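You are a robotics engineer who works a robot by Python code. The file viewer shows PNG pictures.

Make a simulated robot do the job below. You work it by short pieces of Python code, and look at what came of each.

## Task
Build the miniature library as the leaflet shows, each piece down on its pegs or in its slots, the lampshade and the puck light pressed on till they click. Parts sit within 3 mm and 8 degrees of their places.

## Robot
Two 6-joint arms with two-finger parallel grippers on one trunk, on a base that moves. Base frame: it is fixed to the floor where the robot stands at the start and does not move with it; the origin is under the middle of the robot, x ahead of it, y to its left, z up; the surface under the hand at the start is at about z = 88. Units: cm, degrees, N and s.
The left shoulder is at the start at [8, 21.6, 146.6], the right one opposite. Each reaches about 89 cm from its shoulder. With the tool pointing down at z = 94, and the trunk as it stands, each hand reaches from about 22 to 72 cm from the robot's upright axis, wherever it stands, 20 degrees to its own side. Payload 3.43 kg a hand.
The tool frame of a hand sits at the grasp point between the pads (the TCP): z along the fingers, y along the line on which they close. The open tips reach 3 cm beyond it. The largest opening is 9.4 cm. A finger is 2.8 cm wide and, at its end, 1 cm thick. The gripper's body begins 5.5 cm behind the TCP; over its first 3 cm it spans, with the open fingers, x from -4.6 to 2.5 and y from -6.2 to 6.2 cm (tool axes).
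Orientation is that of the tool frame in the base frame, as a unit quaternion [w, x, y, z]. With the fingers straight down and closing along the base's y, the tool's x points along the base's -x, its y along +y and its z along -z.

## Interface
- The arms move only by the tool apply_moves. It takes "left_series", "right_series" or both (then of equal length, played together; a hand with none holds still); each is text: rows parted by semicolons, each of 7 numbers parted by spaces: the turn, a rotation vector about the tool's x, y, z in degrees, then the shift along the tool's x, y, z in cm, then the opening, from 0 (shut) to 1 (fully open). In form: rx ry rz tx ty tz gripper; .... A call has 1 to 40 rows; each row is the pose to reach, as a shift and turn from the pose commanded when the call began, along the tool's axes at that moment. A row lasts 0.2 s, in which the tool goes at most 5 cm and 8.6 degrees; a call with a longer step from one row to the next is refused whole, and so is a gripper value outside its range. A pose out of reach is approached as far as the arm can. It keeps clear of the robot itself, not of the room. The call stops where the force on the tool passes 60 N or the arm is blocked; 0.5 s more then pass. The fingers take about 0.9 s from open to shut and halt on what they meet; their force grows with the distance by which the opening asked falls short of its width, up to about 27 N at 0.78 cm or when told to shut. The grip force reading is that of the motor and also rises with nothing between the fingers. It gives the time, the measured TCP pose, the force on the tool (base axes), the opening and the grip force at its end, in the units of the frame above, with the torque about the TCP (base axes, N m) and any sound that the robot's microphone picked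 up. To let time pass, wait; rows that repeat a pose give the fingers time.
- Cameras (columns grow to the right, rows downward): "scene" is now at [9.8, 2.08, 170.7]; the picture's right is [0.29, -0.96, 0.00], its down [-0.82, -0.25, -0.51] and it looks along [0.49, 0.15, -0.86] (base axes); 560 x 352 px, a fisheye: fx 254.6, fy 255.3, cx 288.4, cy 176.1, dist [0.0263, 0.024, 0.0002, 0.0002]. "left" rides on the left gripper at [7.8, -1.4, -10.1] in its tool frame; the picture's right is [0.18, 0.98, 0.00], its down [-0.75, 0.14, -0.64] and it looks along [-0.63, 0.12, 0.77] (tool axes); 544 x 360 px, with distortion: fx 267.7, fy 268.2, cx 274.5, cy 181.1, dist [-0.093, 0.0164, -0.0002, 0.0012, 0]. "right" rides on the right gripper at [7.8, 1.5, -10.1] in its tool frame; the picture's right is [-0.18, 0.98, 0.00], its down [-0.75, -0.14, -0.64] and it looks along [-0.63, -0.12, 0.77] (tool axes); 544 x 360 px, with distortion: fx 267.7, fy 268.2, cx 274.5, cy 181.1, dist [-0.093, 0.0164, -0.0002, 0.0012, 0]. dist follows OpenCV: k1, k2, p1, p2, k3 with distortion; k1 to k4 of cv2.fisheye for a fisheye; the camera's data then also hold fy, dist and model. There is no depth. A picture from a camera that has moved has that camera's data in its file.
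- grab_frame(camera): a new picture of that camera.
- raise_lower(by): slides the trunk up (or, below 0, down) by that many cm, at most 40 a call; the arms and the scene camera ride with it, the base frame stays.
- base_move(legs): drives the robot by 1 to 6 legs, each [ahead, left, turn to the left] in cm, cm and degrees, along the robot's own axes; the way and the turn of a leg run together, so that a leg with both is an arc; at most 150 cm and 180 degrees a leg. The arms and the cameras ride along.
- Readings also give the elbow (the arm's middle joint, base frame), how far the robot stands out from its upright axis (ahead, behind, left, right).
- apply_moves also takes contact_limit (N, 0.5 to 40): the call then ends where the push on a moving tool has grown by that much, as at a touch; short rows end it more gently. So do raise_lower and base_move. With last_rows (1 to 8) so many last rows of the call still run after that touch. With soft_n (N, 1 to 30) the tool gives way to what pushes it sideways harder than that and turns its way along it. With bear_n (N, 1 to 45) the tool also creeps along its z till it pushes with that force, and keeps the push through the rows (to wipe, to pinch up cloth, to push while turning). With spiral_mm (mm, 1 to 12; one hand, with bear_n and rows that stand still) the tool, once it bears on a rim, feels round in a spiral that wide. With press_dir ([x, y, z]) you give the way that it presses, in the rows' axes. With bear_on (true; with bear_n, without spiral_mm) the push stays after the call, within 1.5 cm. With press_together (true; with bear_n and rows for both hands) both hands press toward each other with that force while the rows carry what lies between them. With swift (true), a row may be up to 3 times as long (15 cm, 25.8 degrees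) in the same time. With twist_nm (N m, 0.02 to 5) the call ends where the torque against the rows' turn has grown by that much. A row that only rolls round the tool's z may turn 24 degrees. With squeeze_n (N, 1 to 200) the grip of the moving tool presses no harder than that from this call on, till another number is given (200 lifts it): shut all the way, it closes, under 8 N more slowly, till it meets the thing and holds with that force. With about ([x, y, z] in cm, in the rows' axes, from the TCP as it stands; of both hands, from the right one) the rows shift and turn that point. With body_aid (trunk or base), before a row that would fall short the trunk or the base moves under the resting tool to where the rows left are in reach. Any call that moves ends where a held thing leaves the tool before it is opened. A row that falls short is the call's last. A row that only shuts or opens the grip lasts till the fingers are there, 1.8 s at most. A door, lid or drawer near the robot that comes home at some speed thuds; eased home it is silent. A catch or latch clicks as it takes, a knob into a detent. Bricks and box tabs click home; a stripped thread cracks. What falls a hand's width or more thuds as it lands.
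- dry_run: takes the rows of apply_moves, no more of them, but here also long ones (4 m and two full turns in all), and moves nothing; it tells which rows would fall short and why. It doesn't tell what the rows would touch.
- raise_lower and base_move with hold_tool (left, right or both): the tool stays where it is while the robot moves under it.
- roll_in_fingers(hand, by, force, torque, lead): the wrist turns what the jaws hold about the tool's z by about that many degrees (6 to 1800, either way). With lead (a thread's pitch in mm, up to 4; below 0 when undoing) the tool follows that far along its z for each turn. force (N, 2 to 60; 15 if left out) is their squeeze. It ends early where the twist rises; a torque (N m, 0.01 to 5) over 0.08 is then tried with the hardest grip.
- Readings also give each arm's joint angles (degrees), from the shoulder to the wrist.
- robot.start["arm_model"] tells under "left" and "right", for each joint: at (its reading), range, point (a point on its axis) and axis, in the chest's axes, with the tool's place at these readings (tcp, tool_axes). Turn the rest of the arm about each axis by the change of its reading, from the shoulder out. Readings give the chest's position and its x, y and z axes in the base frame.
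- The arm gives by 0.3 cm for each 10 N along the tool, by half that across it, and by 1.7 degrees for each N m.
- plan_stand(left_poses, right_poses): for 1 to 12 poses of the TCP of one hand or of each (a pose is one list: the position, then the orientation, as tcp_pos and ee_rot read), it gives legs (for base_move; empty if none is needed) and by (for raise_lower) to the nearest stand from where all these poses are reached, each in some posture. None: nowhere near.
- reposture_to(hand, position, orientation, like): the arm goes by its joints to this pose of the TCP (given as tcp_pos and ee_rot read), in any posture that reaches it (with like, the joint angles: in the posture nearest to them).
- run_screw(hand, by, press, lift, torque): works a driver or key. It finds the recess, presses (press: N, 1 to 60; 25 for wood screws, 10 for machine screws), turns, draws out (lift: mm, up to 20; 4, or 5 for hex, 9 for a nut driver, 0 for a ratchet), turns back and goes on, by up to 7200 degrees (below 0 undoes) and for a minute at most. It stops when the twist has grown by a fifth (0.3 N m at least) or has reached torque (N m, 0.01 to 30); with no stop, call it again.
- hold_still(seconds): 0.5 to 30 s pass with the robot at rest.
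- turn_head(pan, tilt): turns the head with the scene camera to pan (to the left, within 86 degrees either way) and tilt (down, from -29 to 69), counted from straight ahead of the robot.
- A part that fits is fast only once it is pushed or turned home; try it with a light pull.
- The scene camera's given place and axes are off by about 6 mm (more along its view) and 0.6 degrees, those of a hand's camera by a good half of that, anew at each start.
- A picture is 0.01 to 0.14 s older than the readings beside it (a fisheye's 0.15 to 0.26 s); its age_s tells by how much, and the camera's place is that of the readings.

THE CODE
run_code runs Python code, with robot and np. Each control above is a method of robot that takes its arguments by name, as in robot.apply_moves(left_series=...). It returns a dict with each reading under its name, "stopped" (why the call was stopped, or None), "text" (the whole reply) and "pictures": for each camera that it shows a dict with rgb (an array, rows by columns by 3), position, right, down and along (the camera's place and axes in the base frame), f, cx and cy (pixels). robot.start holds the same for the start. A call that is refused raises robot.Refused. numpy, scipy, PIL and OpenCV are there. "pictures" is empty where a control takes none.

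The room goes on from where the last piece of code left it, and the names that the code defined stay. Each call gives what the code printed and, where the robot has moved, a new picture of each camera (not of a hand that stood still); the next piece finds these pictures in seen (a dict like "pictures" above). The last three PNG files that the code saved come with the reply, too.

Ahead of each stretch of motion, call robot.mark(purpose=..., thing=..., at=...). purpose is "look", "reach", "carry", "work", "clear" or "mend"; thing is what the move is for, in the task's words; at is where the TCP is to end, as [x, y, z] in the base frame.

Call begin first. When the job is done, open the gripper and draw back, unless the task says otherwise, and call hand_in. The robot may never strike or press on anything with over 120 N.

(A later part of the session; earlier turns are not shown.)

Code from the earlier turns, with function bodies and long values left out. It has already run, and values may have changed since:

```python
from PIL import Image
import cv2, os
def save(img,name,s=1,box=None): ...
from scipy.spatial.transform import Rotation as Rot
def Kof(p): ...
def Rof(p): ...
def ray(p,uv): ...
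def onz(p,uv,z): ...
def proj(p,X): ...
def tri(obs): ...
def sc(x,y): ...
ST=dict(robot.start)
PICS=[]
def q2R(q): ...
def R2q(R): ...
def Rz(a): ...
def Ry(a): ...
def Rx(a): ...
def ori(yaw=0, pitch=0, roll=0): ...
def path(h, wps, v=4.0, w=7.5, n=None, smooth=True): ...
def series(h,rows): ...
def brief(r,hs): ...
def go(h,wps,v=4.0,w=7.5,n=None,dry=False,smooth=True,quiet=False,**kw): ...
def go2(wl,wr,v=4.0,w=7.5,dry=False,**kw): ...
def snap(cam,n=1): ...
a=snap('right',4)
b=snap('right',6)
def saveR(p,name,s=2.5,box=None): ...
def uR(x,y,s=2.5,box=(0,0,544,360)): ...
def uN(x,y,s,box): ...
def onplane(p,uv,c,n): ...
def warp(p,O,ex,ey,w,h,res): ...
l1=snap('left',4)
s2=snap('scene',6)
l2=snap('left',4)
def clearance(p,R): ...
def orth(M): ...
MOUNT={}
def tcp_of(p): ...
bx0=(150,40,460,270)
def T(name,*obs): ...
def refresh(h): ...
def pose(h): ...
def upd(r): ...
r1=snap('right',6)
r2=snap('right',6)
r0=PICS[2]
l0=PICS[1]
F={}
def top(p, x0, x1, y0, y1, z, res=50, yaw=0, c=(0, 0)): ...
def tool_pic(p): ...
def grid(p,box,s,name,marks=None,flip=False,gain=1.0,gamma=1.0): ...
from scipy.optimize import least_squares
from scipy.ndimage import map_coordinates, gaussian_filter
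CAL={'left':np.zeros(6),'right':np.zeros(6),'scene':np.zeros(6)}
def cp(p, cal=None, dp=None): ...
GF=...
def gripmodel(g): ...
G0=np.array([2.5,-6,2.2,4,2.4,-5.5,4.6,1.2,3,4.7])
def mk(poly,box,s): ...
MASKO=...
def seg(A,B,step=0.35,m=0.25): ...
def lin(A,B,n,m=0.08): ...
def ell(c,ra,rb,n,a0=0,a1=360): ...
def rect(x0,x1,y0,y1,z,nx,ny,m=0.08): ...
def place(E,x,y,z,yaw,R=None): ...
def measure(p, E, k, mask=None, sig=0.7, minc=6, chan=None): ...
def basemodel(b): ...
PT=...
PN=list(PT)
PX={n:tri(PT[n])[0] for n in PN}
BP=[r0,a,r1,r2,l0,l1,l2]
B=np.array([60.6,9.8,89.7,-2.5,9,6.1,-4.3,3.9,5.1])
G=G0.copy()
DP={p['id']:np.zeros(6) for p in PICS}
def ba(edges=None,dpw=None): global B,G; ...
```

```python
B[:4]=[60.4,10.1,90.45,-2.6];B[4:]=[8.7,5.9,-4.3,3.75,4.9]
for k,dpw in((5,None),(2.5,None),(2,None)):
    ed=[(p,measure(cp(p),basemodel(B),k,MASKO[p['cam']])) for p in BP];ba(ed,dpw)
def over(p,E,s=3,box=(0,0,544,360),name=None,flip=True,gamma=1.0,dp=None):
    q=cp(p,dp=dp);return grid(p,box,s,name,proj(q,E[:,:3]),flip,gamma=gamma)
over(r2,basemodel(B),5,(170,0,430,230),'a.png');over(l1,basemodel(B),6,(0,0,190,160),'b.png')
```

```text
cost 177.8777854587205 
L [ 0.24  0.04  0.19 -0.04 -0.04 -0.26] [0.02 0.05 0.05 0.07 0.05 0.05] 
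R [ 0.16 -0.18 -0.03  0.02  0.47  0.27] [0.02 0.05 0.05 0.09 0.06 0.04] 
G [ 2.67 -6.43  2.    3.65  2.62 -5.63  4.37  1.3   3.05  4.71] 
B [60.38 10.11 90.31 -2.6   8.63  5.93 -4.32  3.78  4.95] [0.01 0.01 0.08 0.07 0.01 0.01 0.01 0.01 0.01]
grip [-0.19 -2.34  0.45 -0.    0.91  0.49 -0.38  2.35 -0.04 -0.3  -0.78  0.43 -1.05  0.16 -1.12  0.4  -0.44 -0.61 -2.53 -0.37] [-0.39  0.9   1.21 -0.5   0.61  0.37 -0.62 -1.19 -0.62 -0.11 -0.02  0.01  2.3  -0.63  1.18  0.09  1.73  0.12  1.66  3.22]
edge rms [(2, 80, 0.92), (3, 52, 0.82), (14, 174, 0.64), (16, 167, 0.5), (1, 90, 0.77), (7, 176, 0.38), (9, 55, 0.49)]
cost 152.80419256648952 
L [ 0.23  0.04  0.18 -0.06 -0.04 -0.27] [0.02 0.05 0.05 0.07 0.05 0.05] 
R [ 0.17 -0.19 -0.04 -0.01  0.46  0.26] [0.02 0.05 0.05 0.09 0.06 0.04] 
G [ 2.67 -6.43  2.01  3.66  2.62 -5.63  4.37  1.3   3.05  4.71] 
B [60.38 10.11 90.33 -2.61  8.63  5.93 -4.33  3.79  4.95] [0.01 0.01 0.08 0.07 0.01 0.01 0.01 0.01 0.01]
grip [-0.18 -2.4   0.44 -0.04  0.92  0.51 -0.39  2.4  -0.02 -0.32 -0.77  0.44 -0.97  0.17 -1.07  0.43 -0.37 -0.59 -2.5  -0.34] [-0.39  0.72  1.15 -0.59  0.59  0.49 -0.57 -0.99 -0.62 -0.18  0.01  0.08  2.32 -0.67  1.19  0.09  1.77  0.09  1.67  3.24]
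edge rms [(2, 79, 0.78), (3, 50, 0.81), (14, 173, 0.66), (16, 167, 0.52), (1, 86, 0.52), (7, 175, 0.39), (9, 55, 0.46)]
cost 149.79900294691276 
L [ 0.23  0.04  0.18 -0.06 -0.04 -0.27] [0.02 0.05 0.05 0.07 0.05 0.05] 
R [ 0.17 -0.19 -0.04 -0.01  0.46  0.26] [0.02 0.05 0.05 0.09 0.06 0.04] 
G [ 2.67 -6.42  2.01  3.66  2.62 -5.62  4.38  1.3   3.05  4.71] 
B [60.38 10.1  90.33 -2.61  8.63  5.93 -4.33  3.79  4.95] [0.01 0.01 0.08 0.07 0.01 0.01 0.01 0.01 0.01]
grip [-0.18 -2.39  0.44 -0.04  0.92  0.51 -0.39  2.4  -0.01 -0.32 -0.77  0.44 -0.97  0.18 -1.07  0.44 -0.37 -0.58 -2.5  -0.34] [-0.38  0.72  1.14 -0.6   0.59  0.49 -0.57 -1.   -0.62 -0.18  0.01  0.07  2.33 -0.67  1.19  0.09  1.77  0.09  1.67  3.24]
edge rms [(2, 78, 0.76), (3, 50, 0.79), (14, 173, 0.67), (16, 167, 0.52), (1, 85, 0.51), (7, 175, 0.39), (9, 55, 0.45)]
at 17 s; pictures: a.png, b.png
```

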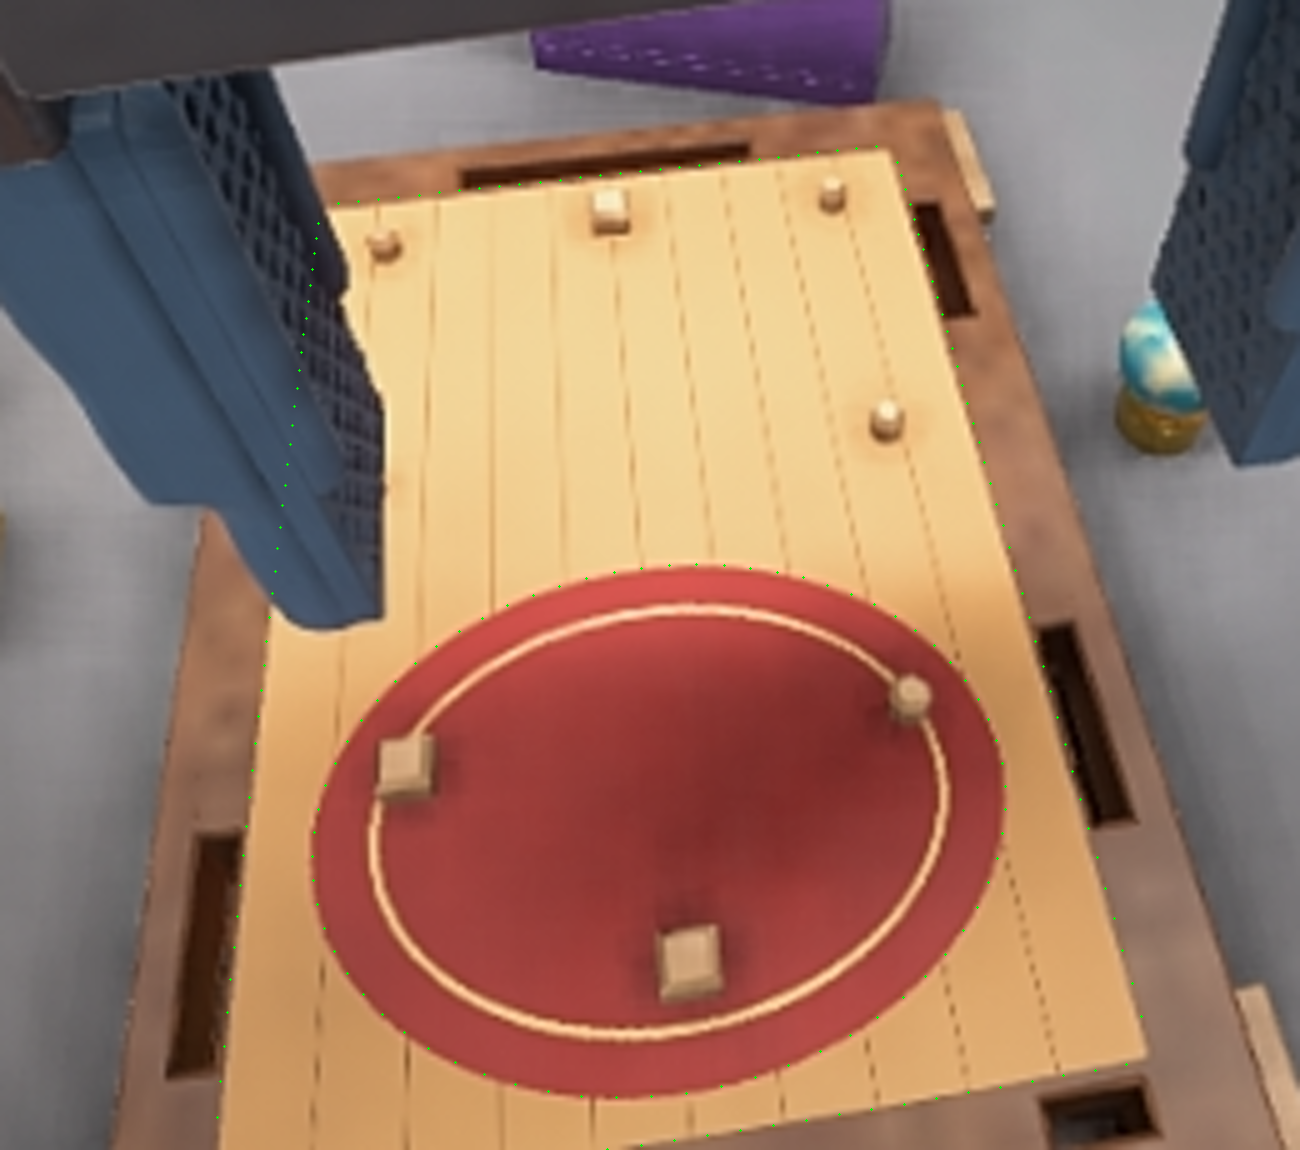

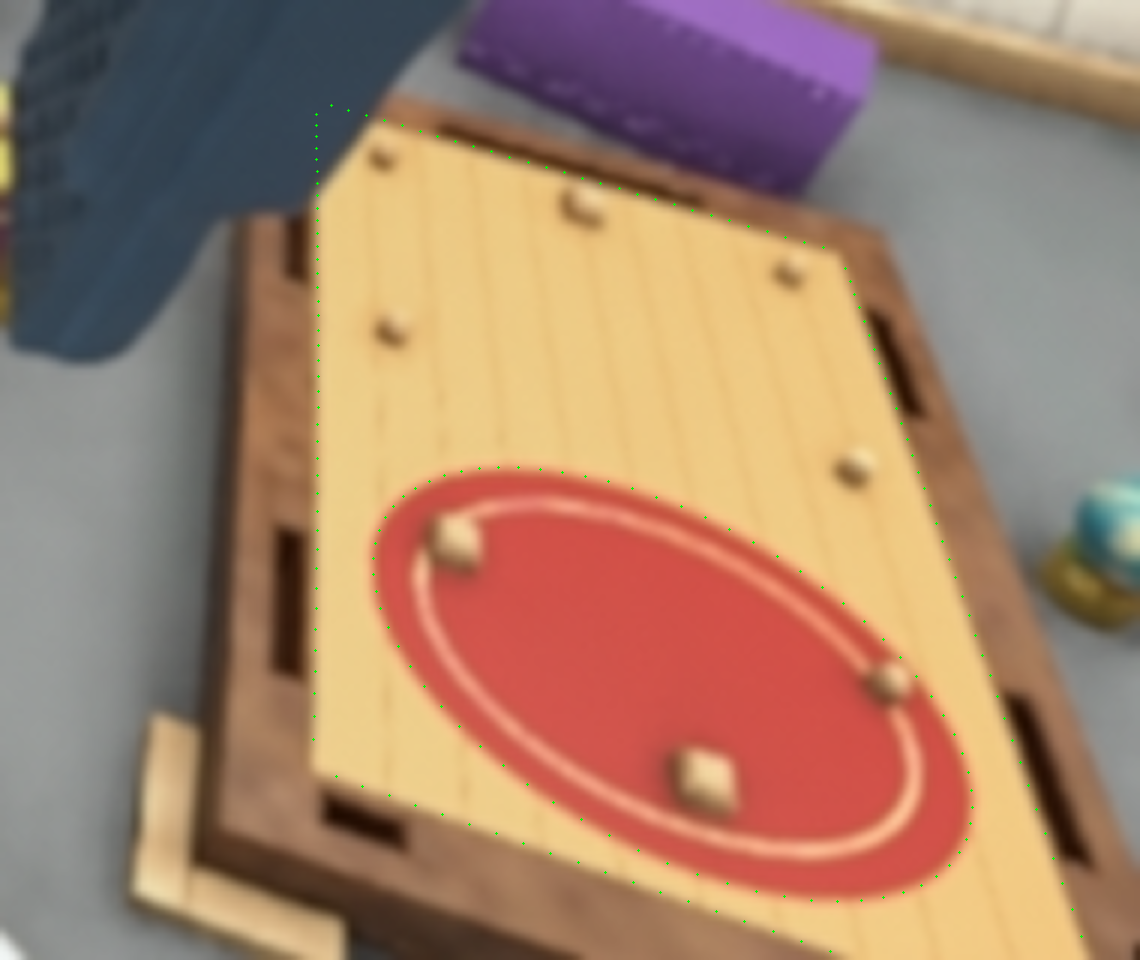

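```python
for k in (2,2):
    ed=[(p,measure(cp(p,dp=DP[p['id']]),basemodel(B),k,MASKO[p['cam']])) for p in BP];ba(ed,np.array([.1,.1,.1,.15,.15,.15]))
for p in BP:
    q=cp(p,dp=DP[p['id']]);print(p['id'],p['cam'],DP[p['id']],'world shift',q['position']-cp(p)['position'])
def toM(X): return (np.array(X)-B[:3])@Rz(B[3])
def toW(u): return np.array(u)@Rz(B[3]).T+B[:3]
for n in PN: print(n,PX[n],toM(PX[n]))
```

```text
Traceback (most recent call last):
  File "code19", line 3, in <module>
    ed=[(p,measure(cp(p,dp=DP[p['id']]),basemodel(B),k,MASKO[p['cam']])) for p in BP];ba(ed,np.array([.1,.1,.1,.15,.15,.15]))
                                                                                      ~~^^^^^^^^^^^^^^^^^^^^^^^^^^^^^^^^^^^^^
  File "code17", line 87, in ba
    ids=[p['id'] for p in BP] if dpw else []
                                 ^^^
ValueError: The truth value of an array with more than one element is ambiguous. Use a.any() or a.all()
at 17 s; pictures: none, as the robot has not moved
```

```python
for k in (2,2):
    ed=[(p,measure(cp(p,dp=DP[p['id']]),basemodel(B),k,MASKO[p['cam']])) for p in BP];ba(ed,[.1,.1,.1,.15,.15,.15])
for p in BP:
    q=cp(p,dp=DP[p['id']]);print(p['id'],p['cam'],DP[p['id']],'world shift',q['position']-cp(p)['position'])
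def toM(X): return (np.array(X)-B[:3])@Rz(B[3])
def toW(u): return np.array(u)@Rz(B[3]).T+B[:3]
for n in PN: print(n,PX[n],toM(PX[n]))
```

```text
cost 56.65586806204223 
L [ 0.16  0.14 -0.05 -0.34 -0.01 -0.14] [0.03 0.1  0.11 0.14 0.11 0.06] 
R [ 0.29 -0.08 -0.27 -0.17  0.24  0.3 ] [0.03 0.1  0.11 0.13 0.12 0.06] 
G [ 2.39 -6.47  2.14  3.89  2.35 -5.64  4.63  1.3   2.81  4.74] 
B [60.46 10.06 90.56 -2.7   8.65  5.94 -4.33  3.8   4.97] [0.1  0.06 0.16 0.12 0.03 0.02 0.02 0.01 0.02]
grip [-0.35 -0.4   0.22  0.96  1.01 -0.69 -0.76  0.38 -0.02  0.38 -0.64 -0.34  0.01  0.13  0.75 -0.06  0.68 -0.86 -0.74 -1.09] [-0.16  0.36  0.27 -0.7   0.08  0.81 -0.16 -0.59 -0.65 -0.25  0.1   0.1   0.55 -0.07 -0.17  0.21  0.26  0.29  0.61  3.15]
edge rms [(2, 78, 0.16), (3, 50, 0.35), (14, 173, 0.26), (16, 167, 0.25), (1, 85, 0.23), (7, 175, 0.25), (9, 55, 0.48)]
cost 57.42643158819218 
L [ 0.16  0.14 -0.05 -0.34 -0.01 -0.14] [0.03 0.1  0.11 0.14 0.11 0.06] 
R [ 0.29 -0.08 -0.27 -0.18  0.24  0.3 ] [0.03 0.1  0.11 0.13 0.12 0.06] 
G [ 2.39 -6.47  2.14  3.89  2.36 -5.63  4.63  1.3   2.82  4.74] 
B [60.46 10.06 90.56 -2.7   8.65  5.94 -4.33  3.8   4.97] [0.1  0.06 0.16 0.12 0.03 0.02 0.02 0.01 0.02]
grip [-0.35 -0.4   0.21  0.96  1.   -0.69 -0.75  0.38 -0.01  0.38 -0.64 -0.34  0.02  0.14  0.75 -0.06  0.69 -0.85 -0.74 -1.09] [-0.16  0.35  0.27 -0.71  0.08  0.82 -0.16 -0.57 -0.65 -0.26  0.11  0.1   0.56 -0.08 -0.17  0.21  0.26  0.29  0.61  3.16]
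edge rms [(2, 78, 0.17), (3, 50, 0.45), (14, 173, 0.25), (16, 167, 0.26), (1, 85, 0.24), (7, 176, 0.25), (9, 55, 0.5)]
2 right [-0.05 -0.03 -0.02  0.   -0.   -0.08] world shift [-0.04 -0.04 -0.  ]
3 right [ 0.02  0.04 -0.02 -0.07  0.02  0.  ] world shift [0.01 0.02 0.04]
14 right [-0.07 -0.05  0.06  0.04 -0.12 -0.  ] world shift [ 0.06 -0.02 -0.08]
16 right [-0.08  0.11 -0.01 -0.01 -0.06  0.06] world shift [ 0.05 -0.09  0.08]
1 left [ 0.12  0.06 -0.03 -0.07  0.08  0.12] world shift [0.   0.13 0.06]
7 left [-0.03  0.03  0.01 -0.07 -0.01 -0.01] world shift [ 0.04 -0.02  0.02]
9 left [-0.01 -0.   -0.01 -0.06  0.02 -0.08] world shift [-0.01 -0.01  0.01]
floorBR [68.74  3.75 90.58] [ 8.56 -5.91  0.02]
floorFR [51.55  4.57 90.55] [-8.65 -5.9  -0.01]
floorBL [69.25 15.55 90.56] [8.51 5.9  0.  ]
pegRB [67.48  5.27 90.85] [ 7.24 -4.45  0.29]
pegRF [61.88  5.53 90.93] [ 1.62 -4.45  0.38]
pegLB [67.89 14.22 90.9 ] [7.22 4.5  0.34]
pegLF [62.28 14.51 90.86] [1.6  4.54 0.31]
pegF [67.88  9.75 90.93] [7.43 0.05 0.38]
pegT [56.85  6.42 90.96] [-3.44 -3.81  0.4 ]
pegC [53.82 10.17 90.98] [-6.64 -0.21  0.43]
pegA [57.21 13.83 90.95] [-3.43  3.61  0.39]
yelR [62.65 23.09 93.15] [ 1.57 13.12  2.59]
yelL [62.54 28.71 92.75] [ 1.2  18.73  2.2 ]
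blueN [71.59 25.46 93.19] [10.39 15.91  2.64]
green [ 55.57 -11.18  93.13] [ -3.88 -21.45   2.58]
galhole [ 64.55 -14.67  89.54] [  5.25 -24.51  -1.02]
L11 [88.91  7.28 95.85] [28.54 -1.43  5.29]
Lring [ 84.94 -26.11  92.54] [ 26.15 -34.98   1.99]
table [58.53 36.6  91.85] [-3.18 26.43  1.29]
rackNR [55.04 37.93 90.43] [-6.73 27.59 -0.13]
at 17 s; pictures: none, as the robot has not moved
```

```python
AM=robot.start['arm_model']
def fk(h,q,chest):
    m=AM[h];Tm=np.eye(4);pts=[]
    for i in range(7):
        ax=np.array(m['axis'][i],float);pt=np.array(m['point'][i]);pts.append((Tm@np.r_[pt,1])[:3]+chest)
        if not ax.any(): continue
        R=Rot.from_rotvec(ax/np.linalg.norm(ax)*np.radians(q[i]-m['at'][i])).as_matrix();M=np.eye(4);M[:3,:3]=R;M[:3,3]=pt-R@pt;Tm=Tm@M
    return (Tm@np.r_[m['tcp'],1])[:3]+chest,Tm[:3,:3]@np.array(m['tool_axes']).T,np.array(pts)
def ik(h,p,R,dz=0,dx=0,q0=None):
    chest=np.array(ST['chest position'])+[dx,0,dz];idx=[0,1,3,4,5,6];rg=np.array(AM[h]['range'])[idx]
    q=np.array(AM[h]['at'],float)
    yaw=np.degrees(np.arctan2(-R[0,1],R[1,1]))
    best=None
    for s in (1,-1):
        q[6]=np.clip(AM[h]['at'][6]+s*yaw,-170,170)
        def f(x):
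            qq=q.copy();qq[idx]=x;pp,RR,_=fk(h,qq,chest);return np.r_[pp-p,20*Rot.from_matrix(RR@R.T).as_rotvec()]
        r=least_squares(f,q[idx],bounds=(rg[:,0],rg[:,1]),max_nfev=60)
        if best is None or r.cost<best.cost: best=r
        if r.cost<1e-4: break
    q[idx]=best.x;return q,np.sqrt(2*best.cost),fk(h,q,chest)[2]
print(fk('right',ST['right_joint angles'],np.array(ST['chest position']))[0],pose('right')[0])
tests=[('left','fire pick',(79.5,42.5,93),ori(105,0)),('left','fire pick p15',(79.5,42.5,93),ori(105,15)),('left','fire hover',(78,38,101),ori(105,15)),('left','fire place',(68,9.7,94),ori(-3,15)),
('left','chair',(77.5,34.3,92.3),ori(0,0)),('left','plant?',(78,52,92.3),ori(90,0)),('right','red',(75,-21,92.5),ori(-85,0)),('right','red place',(65,14.4,94),ori(-3,0)),('right','green',(53,-11,92.5),ori(0,0)),('right','green up',(56,-5,99),ori(0,0)),
('left','yellow',(62.6,26,92.5),ori(90,0)),('left','blue place hover',(65,14.4,100),ori(0,0)),('right','gallery hover',(66,10,103),ori(90,0)),('right','purple',(75,6.5,92.5),ori(70,0)),('left','rail',(50,25,92.3),ori(130,0)),('left','rail hover',(64,10,104),ori(90,0))]
for h,n,p,R in tests:
    print(n,[ (dz,round(float(ik(h,np.array(p),R,dz)[1]),1)) for dz in (0,-4,-8,-12)])
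```

```text
[ 57.32   7.78 100.08] [57.19  8.13 99.92]
fire pick [(0, 2.3), (-4, 1.0), (-8, 0.0), (-12, 0.0)]
fire pick p15 [(0, 2.5), (-4, 1.1), (-8, 0.0), (-12, 0.0)]
fire hover [(0, 0.0), (-4, 0.0), (-8, 0.0), (-12, 0.0)]
fire place [(0, 0.0), (-4, 0.0), (-8, 0.0), (-12, 0.0)]
chair [(0, 0.0), (-4, 0.0), (-8, 0.0), (-12, 0.0)]
plant? [(0, 4.2), (-4, 2.8), (-8, 1.7), (-12, 0.7)]
red [(0, 0.0), (-4, 0.0), (-8, 0.0), (-12, 0.0)]
red place [(0, 0.0), (-4, 0.0), (-8, 0.0), (-12, 0.0)]
green [(0, 0.0), (-4, 0.0), (-8, 0.3), (-12, 2.5)]
green up [(0, 0.0), (-4, 1.1), (-8, 3.4), (-12, 5.5)]
yellow [(0, 0.0), (-4, 0.0), (-8, 0.0), (-12, 1.4)]
blue place hover [(0, 0.0), (-4, 0.5), (-8, 2.8), (-12, 5.0)]
gallery hover [(0, 0.0), (-4, 0.0), (-8, 0.3), (-12, 2.6)]
purple [(0, 1.6), (-4, 0.3), (-8, 0.0), (-12, 0.0)]
rail [(0, 0.0), (-4, 0.0), (-8, 0.3), (-12, 2.5)]
rail hover [(0, 0.5), (-4, 2.8), (-8, 5.0), (-12, 7.1)]
at 17 s; pictures: none, as the robot has not moved
```

```python
def T2(name,*obs):
    X,e=tri([(cp(p,dp=DP.get(p['id'])),uv) for p,uv in obs]);print(name,X,[float(x) for x in e]);return X
def Z(p,uv,z): return onz(cp(p,dp=DP.get(p['id'])),uv,z)
print('red pegs',Z(a,uR(766,490),93.05),Z(a,uR(861,458),93.05),Z(r2,uR(1420,260,3),93.05))
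print('fire',Z(l2,uR(587,435),92.8),Z(l2,uR(591,396),92.8),Z(l1,uR(657,360),92.8))
wl=[((70,30,110),ori(55,16),0.9),((77.5,35.5,110),ori(100,15),0.8)]
wr=[((63,-2,105),ori(-30,3),0.9),((74.5,-19.5,107.5),ori(-80,0),0.7)]
go2(wl,wr,dry=True)
```

```text
red pegs [ 74.7  -18.28  93.05] [ 75.94 -23.81  93.05] [ 75.85 -23.95  93.05]
fire [77.59 40.96 92.8 ] [81.88 42.79 92.8 ] [77.15 40.93 92.8 ]
15 right hand would fall short: row 7, 8, 9 (row 7: joint 5 at its end (1 is at the shoulder); short by 1.2 cm and 3.0 degrees; another posture of the arm reaches the last pose; with body_aid the robot looks for a place from which the rows are in reach)
at 17 s; pictures: scene
```

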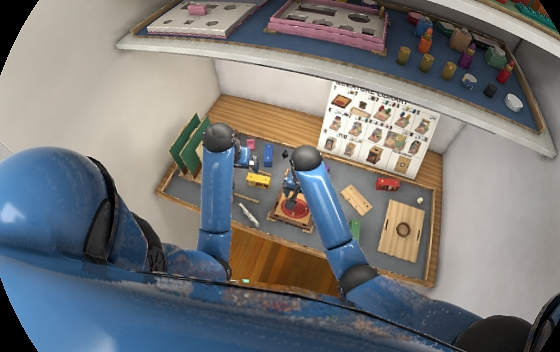

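```python
wr=[((67,-4,103),ori(-30,3),0.9),((75.1,-20,108),ori(-77.4,0),0.7)]
r=go2(wl,wr,dry=True)
if 'every row' in r['text']:
    robot.mark(purpose='reach',thing='fireplace',at=[77.5,35.5,101])
    go2(wl,wr);s7=snap('scene',4);l3=snap('left',4)
    r=upd(robot.raise_lower(by=-9));brief(r,['left','right'])
    l4=snap('left',6);r3=snap('right',6)
    saveR(l3,'a.png');saveR(l4,'b.png',3);saveR(r3,'c.png',3)
```

```text
15 every row is in reach
left p [ 77.31  35.46 110.08] yaw/roll/pitch [99.86  0.19 15.31] F [-0.2, -0.9, 0.0] T [0.0, 0.0, -0.03] w 7.48 gf 0.0
right p [ 74.98 -20.31 107.96] yaw/roll/pitch [-77.57   0.3   -0.03] F [-1.2, 0.4, 0.5] T [0.0, 0.0, -0.02] w 6.59 gf 0.1
  t 20.9 stopped: None ["left joints allow a turn about the tool's z of: [250.0, -80.0]", "right joints allow a turn about the tool's z of: [90.0, -250.0]"]
left p [ 77.31  35.41 101.18] yaw/roll/pitch [99.75  0.1  15.23] F [0.4, 0.2, -0.1] T [0.0, -0.01, -0.03] w 7.48 gf 0.1
right p [ 75.15 -20.29  98.99] yaw/roll/pitch [-77.51   0.27  -0.01] F [0.0, 0.5, -0.2] T [-0.01, 0.02, 0.01] w 6.59 gf 0.0
  t 22.6 stopped: None []
at 23 s; pictures: scene, right, left, a.png, b.png, c.png
```

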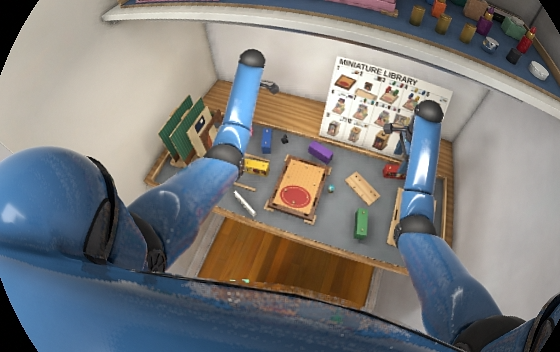

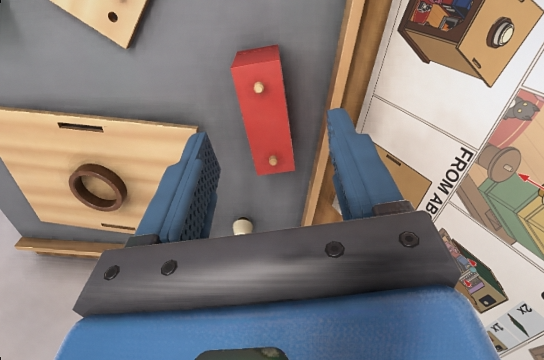

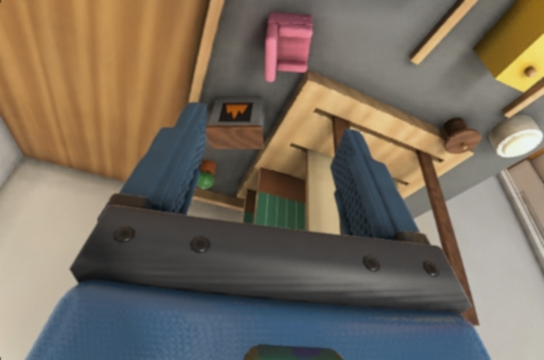

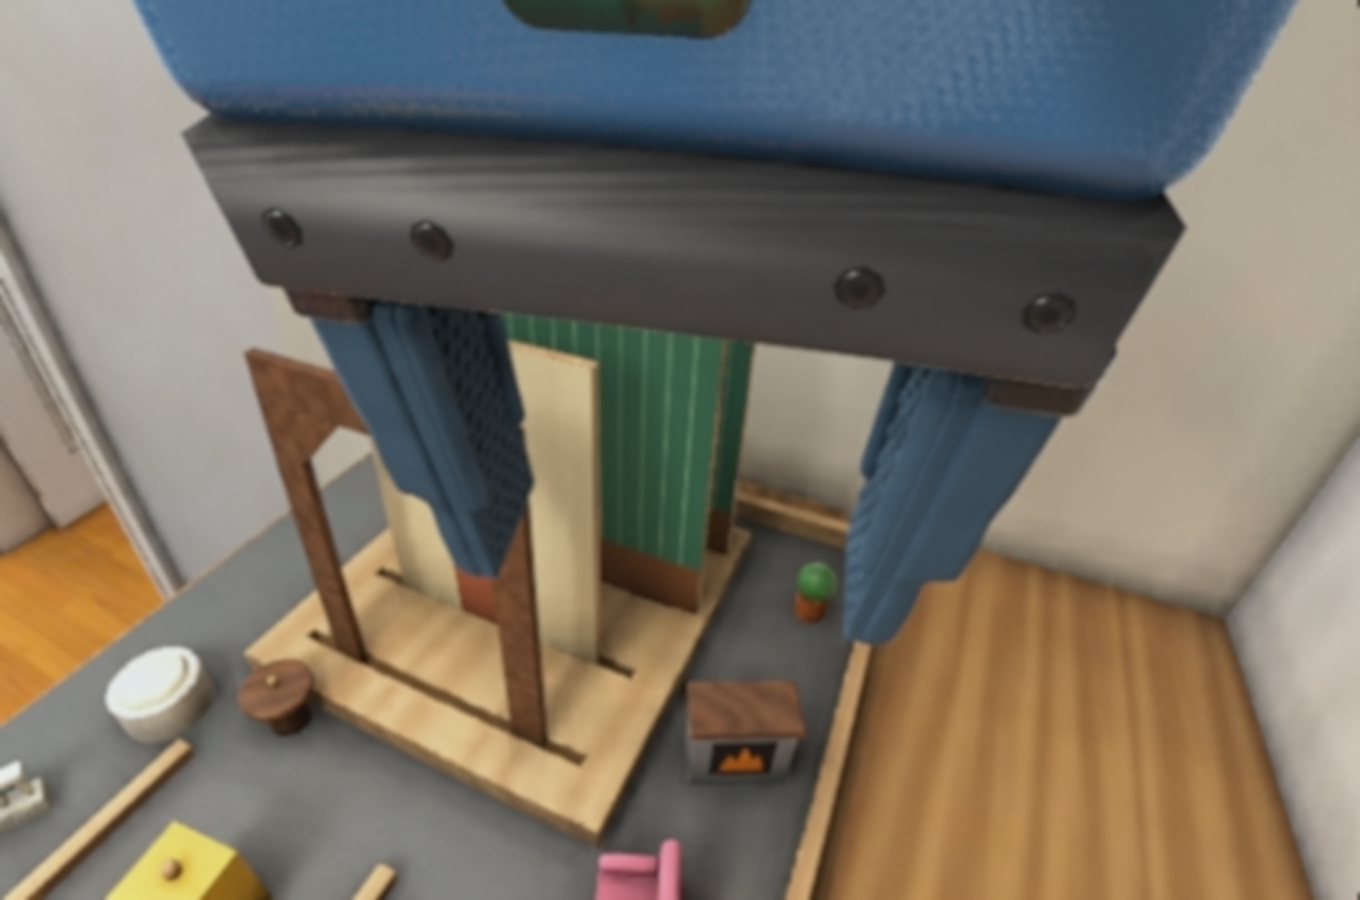

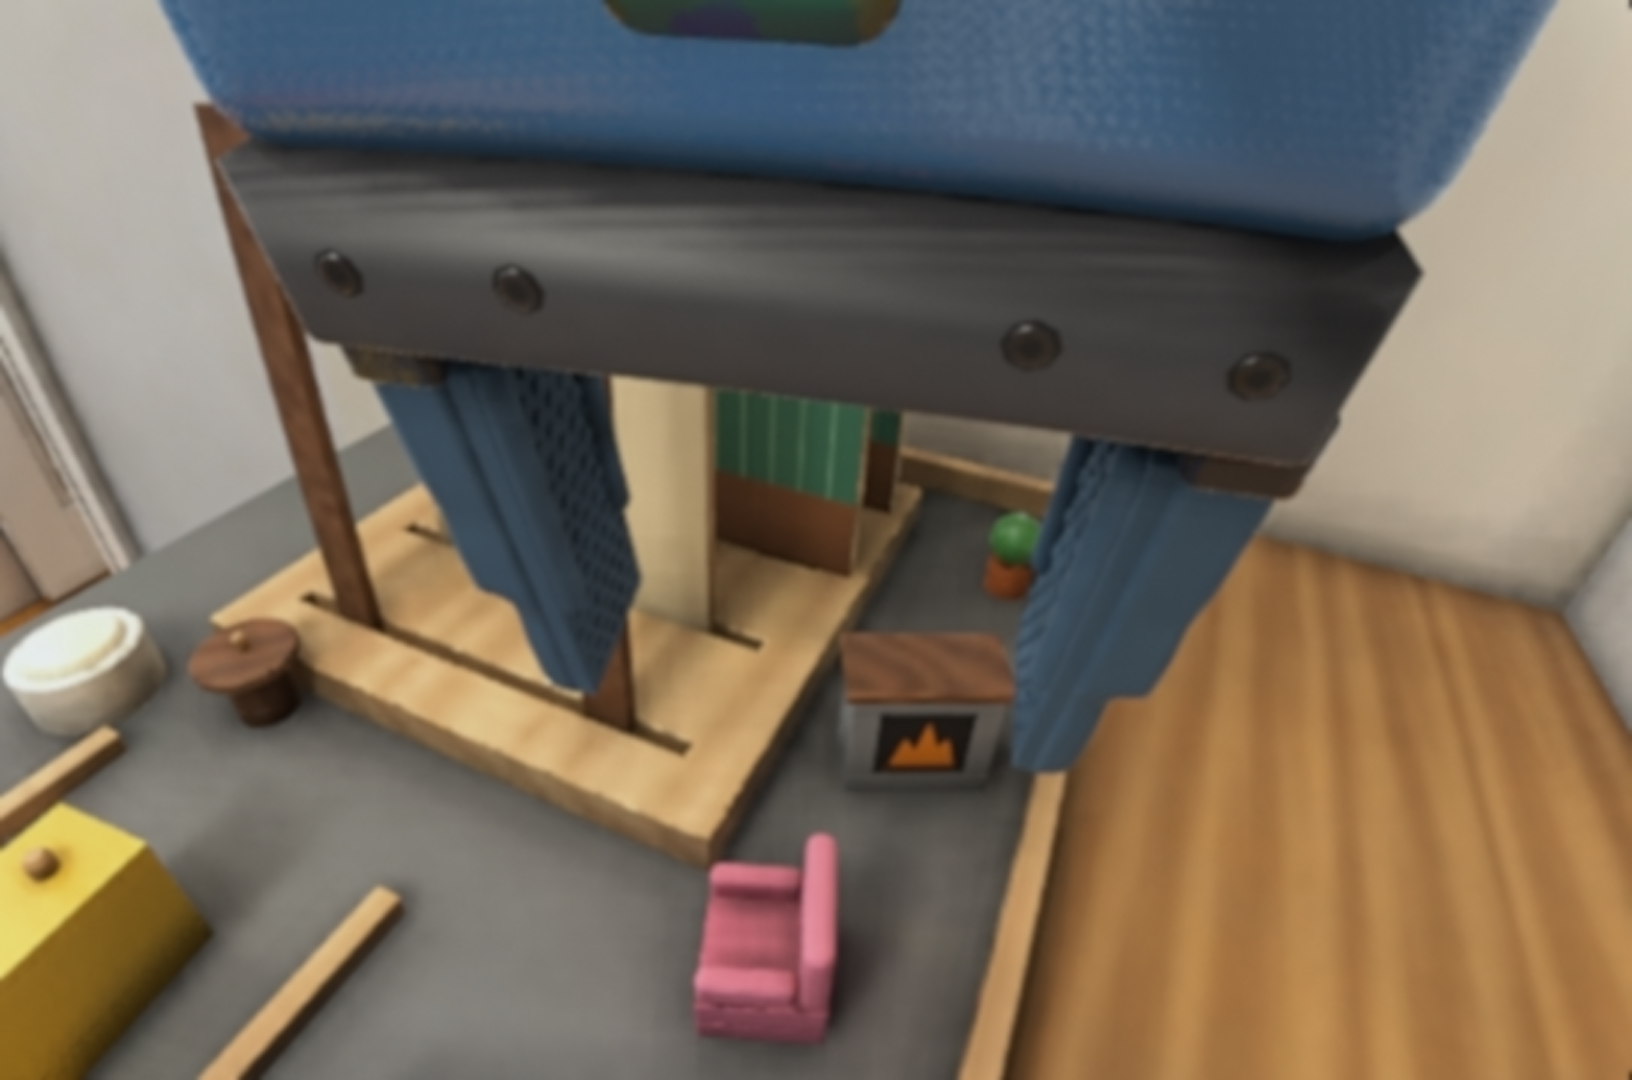

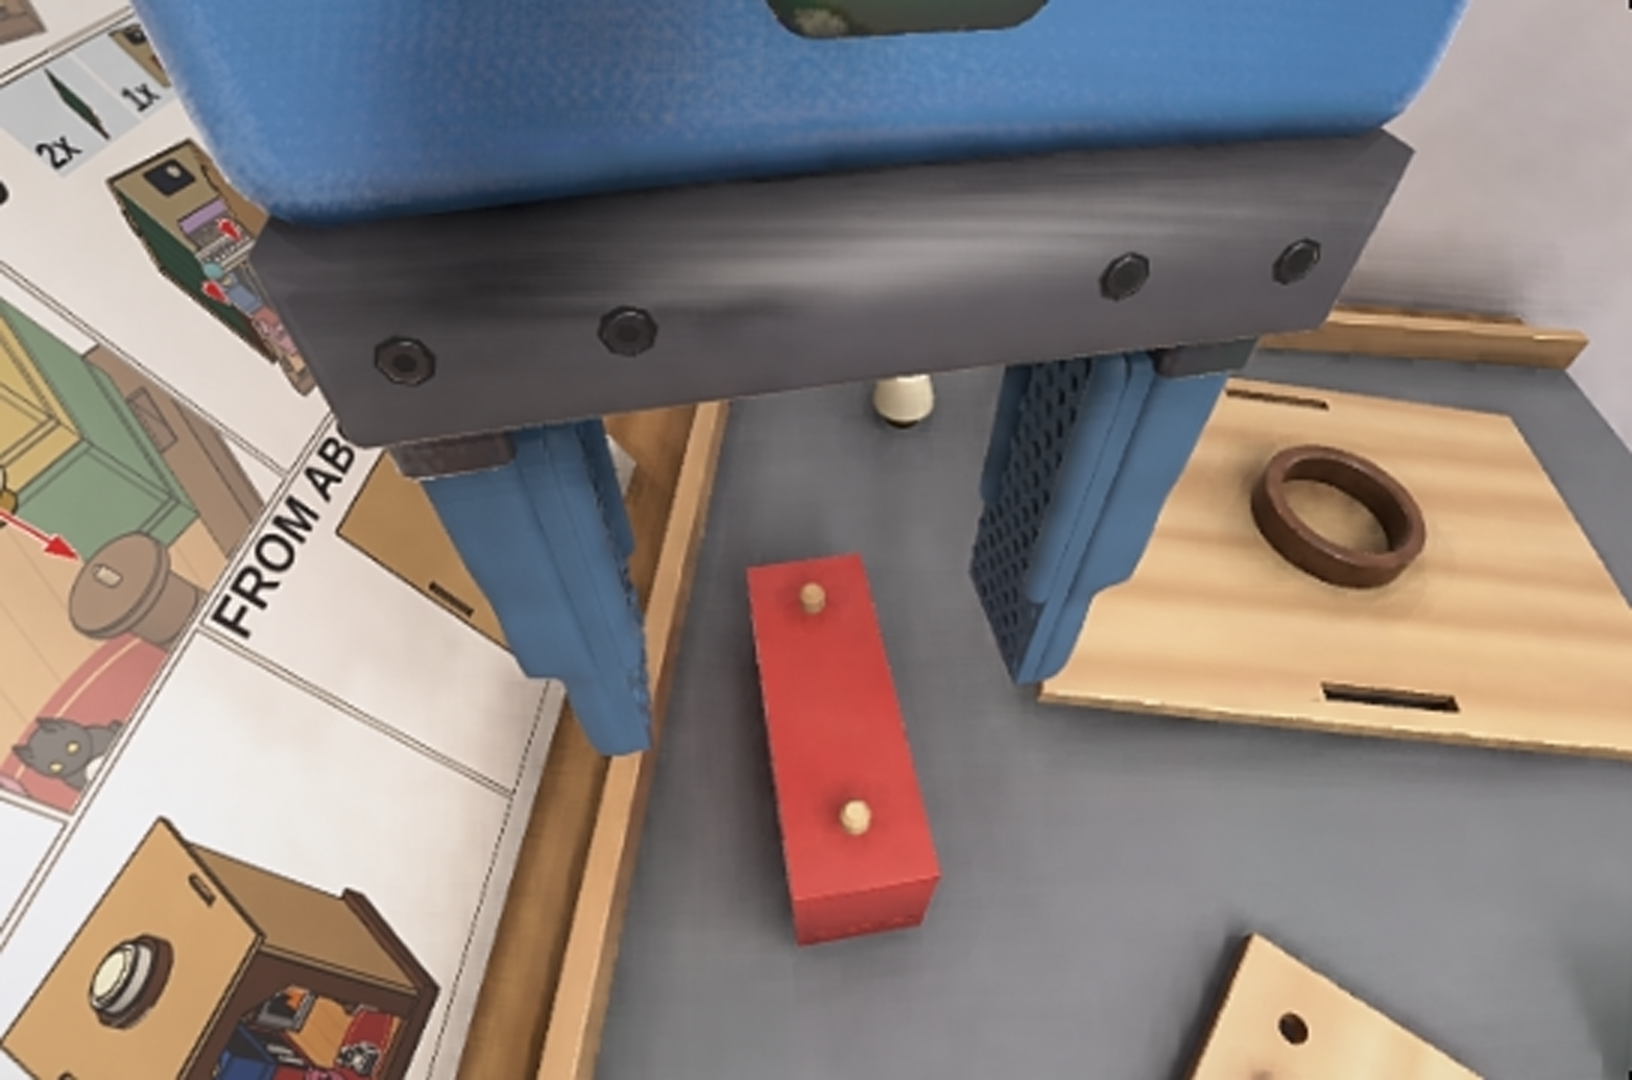

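```python
DPz=np.zeros(6)
A1=T2('mantel FL',(l3,uR(691,737)),(l4,uR(846,697,3)),(l2,uR(587,435)))
A2=T2('mantel FR',(l3,uR(804,734)),(l4,uR(1016,696,3)),(l2,uR(591,396)))
A3=T2('mantel BL',(l3,uR(688,683)),(l4,uR(842,634,3)))
A4=T2('mantel BR',(l3,uR(796,682)),(l4,uR(997,634,3)))
A5=T2('bot FL',(l3,uR(693,780)),(l4,uR(846,787,3)),(l2,uR(583,480)))
A6=T2('bot FR',(l3,uR(788,779)),(l4,uR(986,787,3)))
T2('plant top ball',(l3,uR(817,581)),(l4,uR(1015,539,3)))
T2('arch near top',(l3,uR(247,350)),(l4,uR(195,103,3)))
T2('back wall far top',(l3,uR(598,363)),(s2,uN(308,252,4,bx0)))
T2('rack far right',(l3,uR(597,826)),(l4,uR(710,848,3)),(l2,uR(630,515)))
T2('wall2 far foot',(l3,uR(697,612)),(l4,uR(851,575,3)))
T2('wall1 far foot',(l3,uR(727,554)),(l4,uR(890,513,3)))
saveR(l4,'a.png',10,(180,80,290,170));saveR(l3,'b.png',10,(200,30,290,110))
```

```text
mantel FL [76.92 40.58 93.26] [0.6, 0.8, 0.3]
mantel FR [81.23 42.44 93.19] [0.4, 0.4, 0.2]
mantel BL [75.97 43.03 93.15] [0.2, 0.3]
mantel BR [80.35 44.81 93.19] [0.6, 0.7]
bot FL [77.19 40.89 89.5 ] [0.4, 2.7, 1.6]
bot FR [81.16 43.08 88.42] [0.3, 0.3]
plant top ball [80.09 53.57 90.98] [0.3, 0.4]
arch near top [ 58.68  40.67 106.55] [0.6, 0.8]
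back wall far top [ 70.83  45.23 106.33] [1.6, 0.4]
rack far right [74.49 36.86 90.39] [2.7, 2.2, 0.6]
wall2 far foot [74.46 49.4  90.38] [0.1, 0.1]
wall1 far foot [74.65 54.5  90.21] [0.1, 0.1]
at 23 s; pictures: a.png, b.png
```

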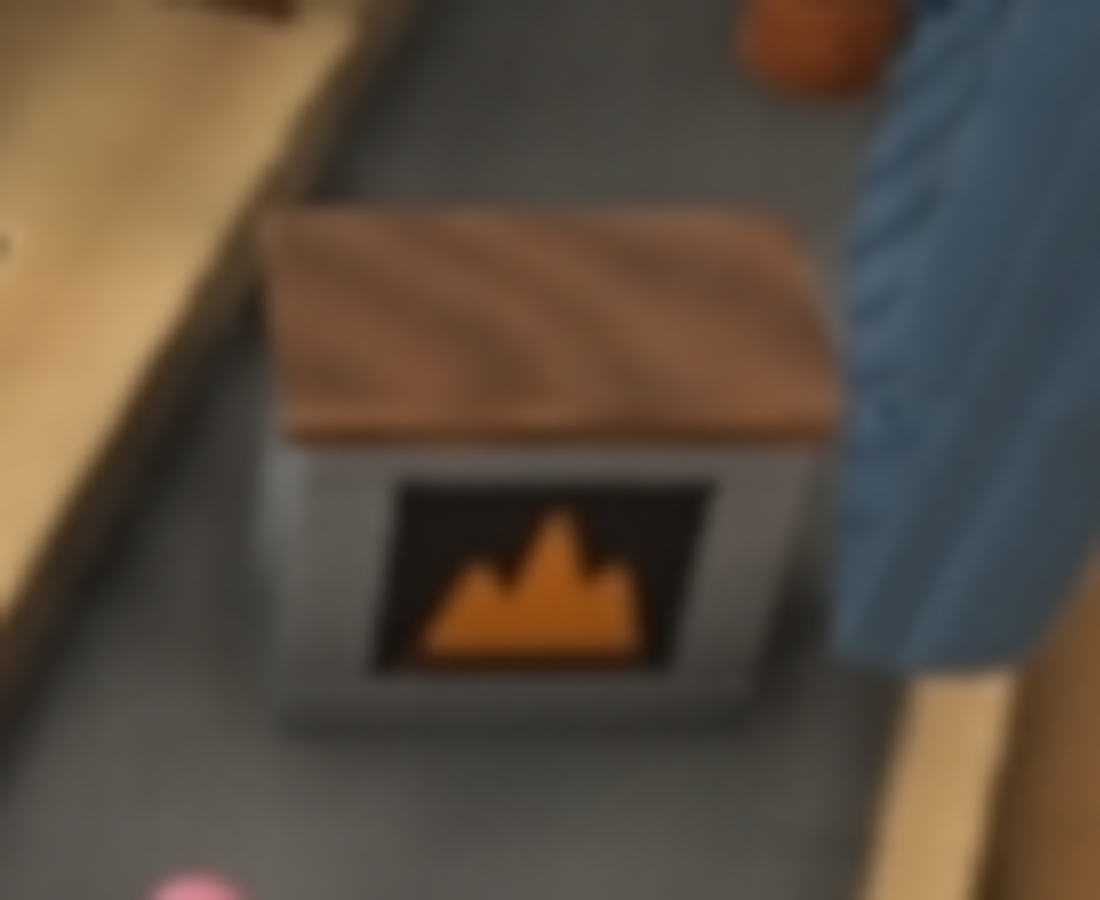

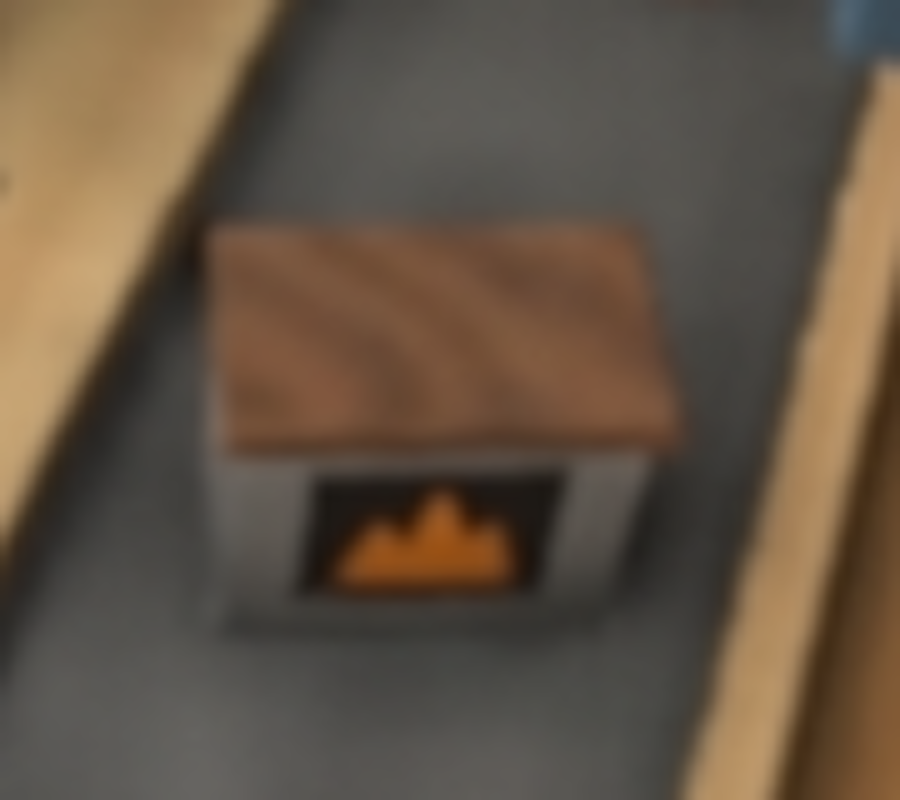

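```python
def gmask(p,grow=3):
    tp=cp(tool_pic(p));w=p['w']/2;m=np.zeros((360,544),np.uint8)
    def hull(P_):
        P_=np.array(P_,float);Q=[P_[i]*(1-t)+P_[j]*t for i in range(len(P_)) for j in range(i) for t in (0,.25,.5,.75,1)]
        cv2.fillConvexPoly(m,cv2.convexHull(np.int32(np.round(proj(tp,Q)))),1)
    for s in(-1,1):
        hull([(x,s*(w+y),z) for x in(-1.33,1.33) for y,z in((0,2.9),(.8,2.95),(0,0),(1.15,0))])
        hull([(x,s*(w+y),z) for x in(-1.4,1.4) for y,z in((0,.6),(1.5,.6),(0,-5.5),(1.7,-5.5))])
        hull([(x,s*(w+y),z) for x in(-1.4,1.9) for y,z in((.5,-4.6),(1.7,-4.6),(.5,-6),(1.7,-6))])
    e=proj(tp,[(G[4],y,G[5]) for y in np.linspace(-4.63,4.63,9)])
    cv2.fillPoly(m,[np.int32(np.vstack([e,[[e[-1,0]+45,e[-1,1]+70],[544,360],[0,360],[e[0,0]-45,e[0,1]+70]]]))],1)
    return cv2.dilate(m,np.ones((2*grow+1,2*grow+1),np.uint8))>0
def fit(model,par,free,pics,ks=(4,2.5,2),prior=None,verbose=True,chan=None,minc=6,sig=0.7,masks=None):
    # model(par,pic)->edge samples in the picture's frame
    par=dict(par);qs=[cp(p,dp=DP.get(p.get('id'))) for p in pics];ms=masks or [gmask(p) if p['cam']!='scene' else None for p in pics];p00=dict(par)
    for k in ks:
        obs=[measure(q,model(par,q),k,m,chan=chan,minc=minc,sig=sig) for q,m in zip(qs,ms)]
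        def res(x,split=False):
            pp={**par,**dict(zip(free,x))}
            r=[((proj(q,model(pp,q)[i,:3]).reshape(-1,2)-u)*n).sum(1) if len(i) else np.zeros(0) for q,(i,u,n) in zip(qs,obs)]
            if split: return r
            return np.concatenate(r+[[(pp[f]-p00[f])/(prior or {}).get(f,20 if f in('yaw','rx','ry') else 3)*0.5 for f in free]])
        s=least_squares(res,[par[f] for f in free],loss='cauchy',f_scale=0.6);par.update(dict(zip(free,map(float,s.x))))
    sd=np.sqrt(np.diag(np.linalg.inv(s.jac.T@s.jac)))*0.5
    if verbose: print(' '.join('%s=%.2f(%.2f)'%(f,par[f],e) for f,e in zip(free,sd)),'| rms',[(len(e),round(float(np.sqrt(np.median(e**2))*1.48),2)) if len(e) else 0 for e in res(s.x,True)])
    return par
def show(model,par,pics,name,s=8,pad=12,gamma=0.8):
    ims=[]
    for p in pics:
        q=cp(p,dp=DP.get(p.get('id')));E=model(par,q);uv=proj(q,E[:,:3]);H,W=p['rgb'].shape[:2]
        bx=(max(0,int(uv[:,0].min()-pad)),max(0,int(uv[:,1].min()-pad)),min(W,int(uv[:,0].max()+pad)),min(H,int(uv[:,1].max()+pad)))
        ss=min(s,900/(bx[3]-bx[1]),1600/len(pics)/(bx[2]-bx[0]))
        ims.append(grid(p,bx,ss,None,uv,p['cam']!='scene',gamma=gamma))
    H=max(i.shape[0] for i in ims);Image.fromarray(np.hstack([np.pad(i,((0,H-i.shape[0]),(0,4),(0,0))) for i in ims])).save(name)
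def PL(E,a): return place(E,a['x'],a['y'],a['z'],0,Rz(a['yaw'])@Ry(a.get('ry',0))@Rx(a.get('rx',0)))
def fire(a,q):
    h,mw,mf,mb,bw,bf=a['h'],a['mw'],a['mf'],1.3,a['bw'],a['bf']
    E=[lin((mb,-mw,h),(mb,mw,h),12),lin((mf,-mw,h),(mb,-mw,h),6),lin((mf,mw,h),(mb,mw,h),6),lin((mf,-mw,h-a['t']),(mf,mw,h-a['t']),12),
       lin((bf,-a['fw'],a['f0']),(bf,a['fw'],a['f0']),8),lin((bf,-a['fw'],a['f1']),(bf,a['fw'],a['f1']),8),lin((bf,-a['fw'],a['f0']),(bf,-a['fw'],a['f1']),6),lin((bf,a['fw'],a['f0']),(bf,a['fw'],a['f1']),6),
       lin((bf,-bw,0),(bf,bw,0),8),lin((bf,-bw,0),(bf,-bw,3),6)]
    return PL(np.vstack(E),a)
FP=dict(x=78.62,y=42.72,z=89.0,yaw=112.7,h=4.2,mw=2.36,mf=-1.3,bw=2.2,bf=-1.15,t=.4,fw=1.4,f0=.7,f1=3.0)
FP=fit(fire,FP,['x','y','yaw','h','mw','mf','bw','bf','fw','f0','f1','z'],[l3,l4],prior={'z':.2},minc=3)
show(fire,FP,[l3,l4],'a.png',10)
m=gmask(l4);im=l4['rgb'].copy();im[m]//=2;m=gmask(r3);im2=r3['rgb'].copy();im2[m]//=2;save(np.hstack([im,im2]),'b.png',1.5)
```

```text
x=78.56(0.02) y=42.86(0.06) yaw=112.10(0.43) h=4.22(0.08) mw=2.42(0.02) mf=-1.54(0.03) bw=2.14(0.02) bf=-1.32(0.06) fw=1.35(0.01) f0=1.41(0.04) f1=3.54(0.04) z=88.82(0.07) | rms [(74, 0.37), (66, 0.18)]
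at 23 s; pictures: a.png, b.png
```

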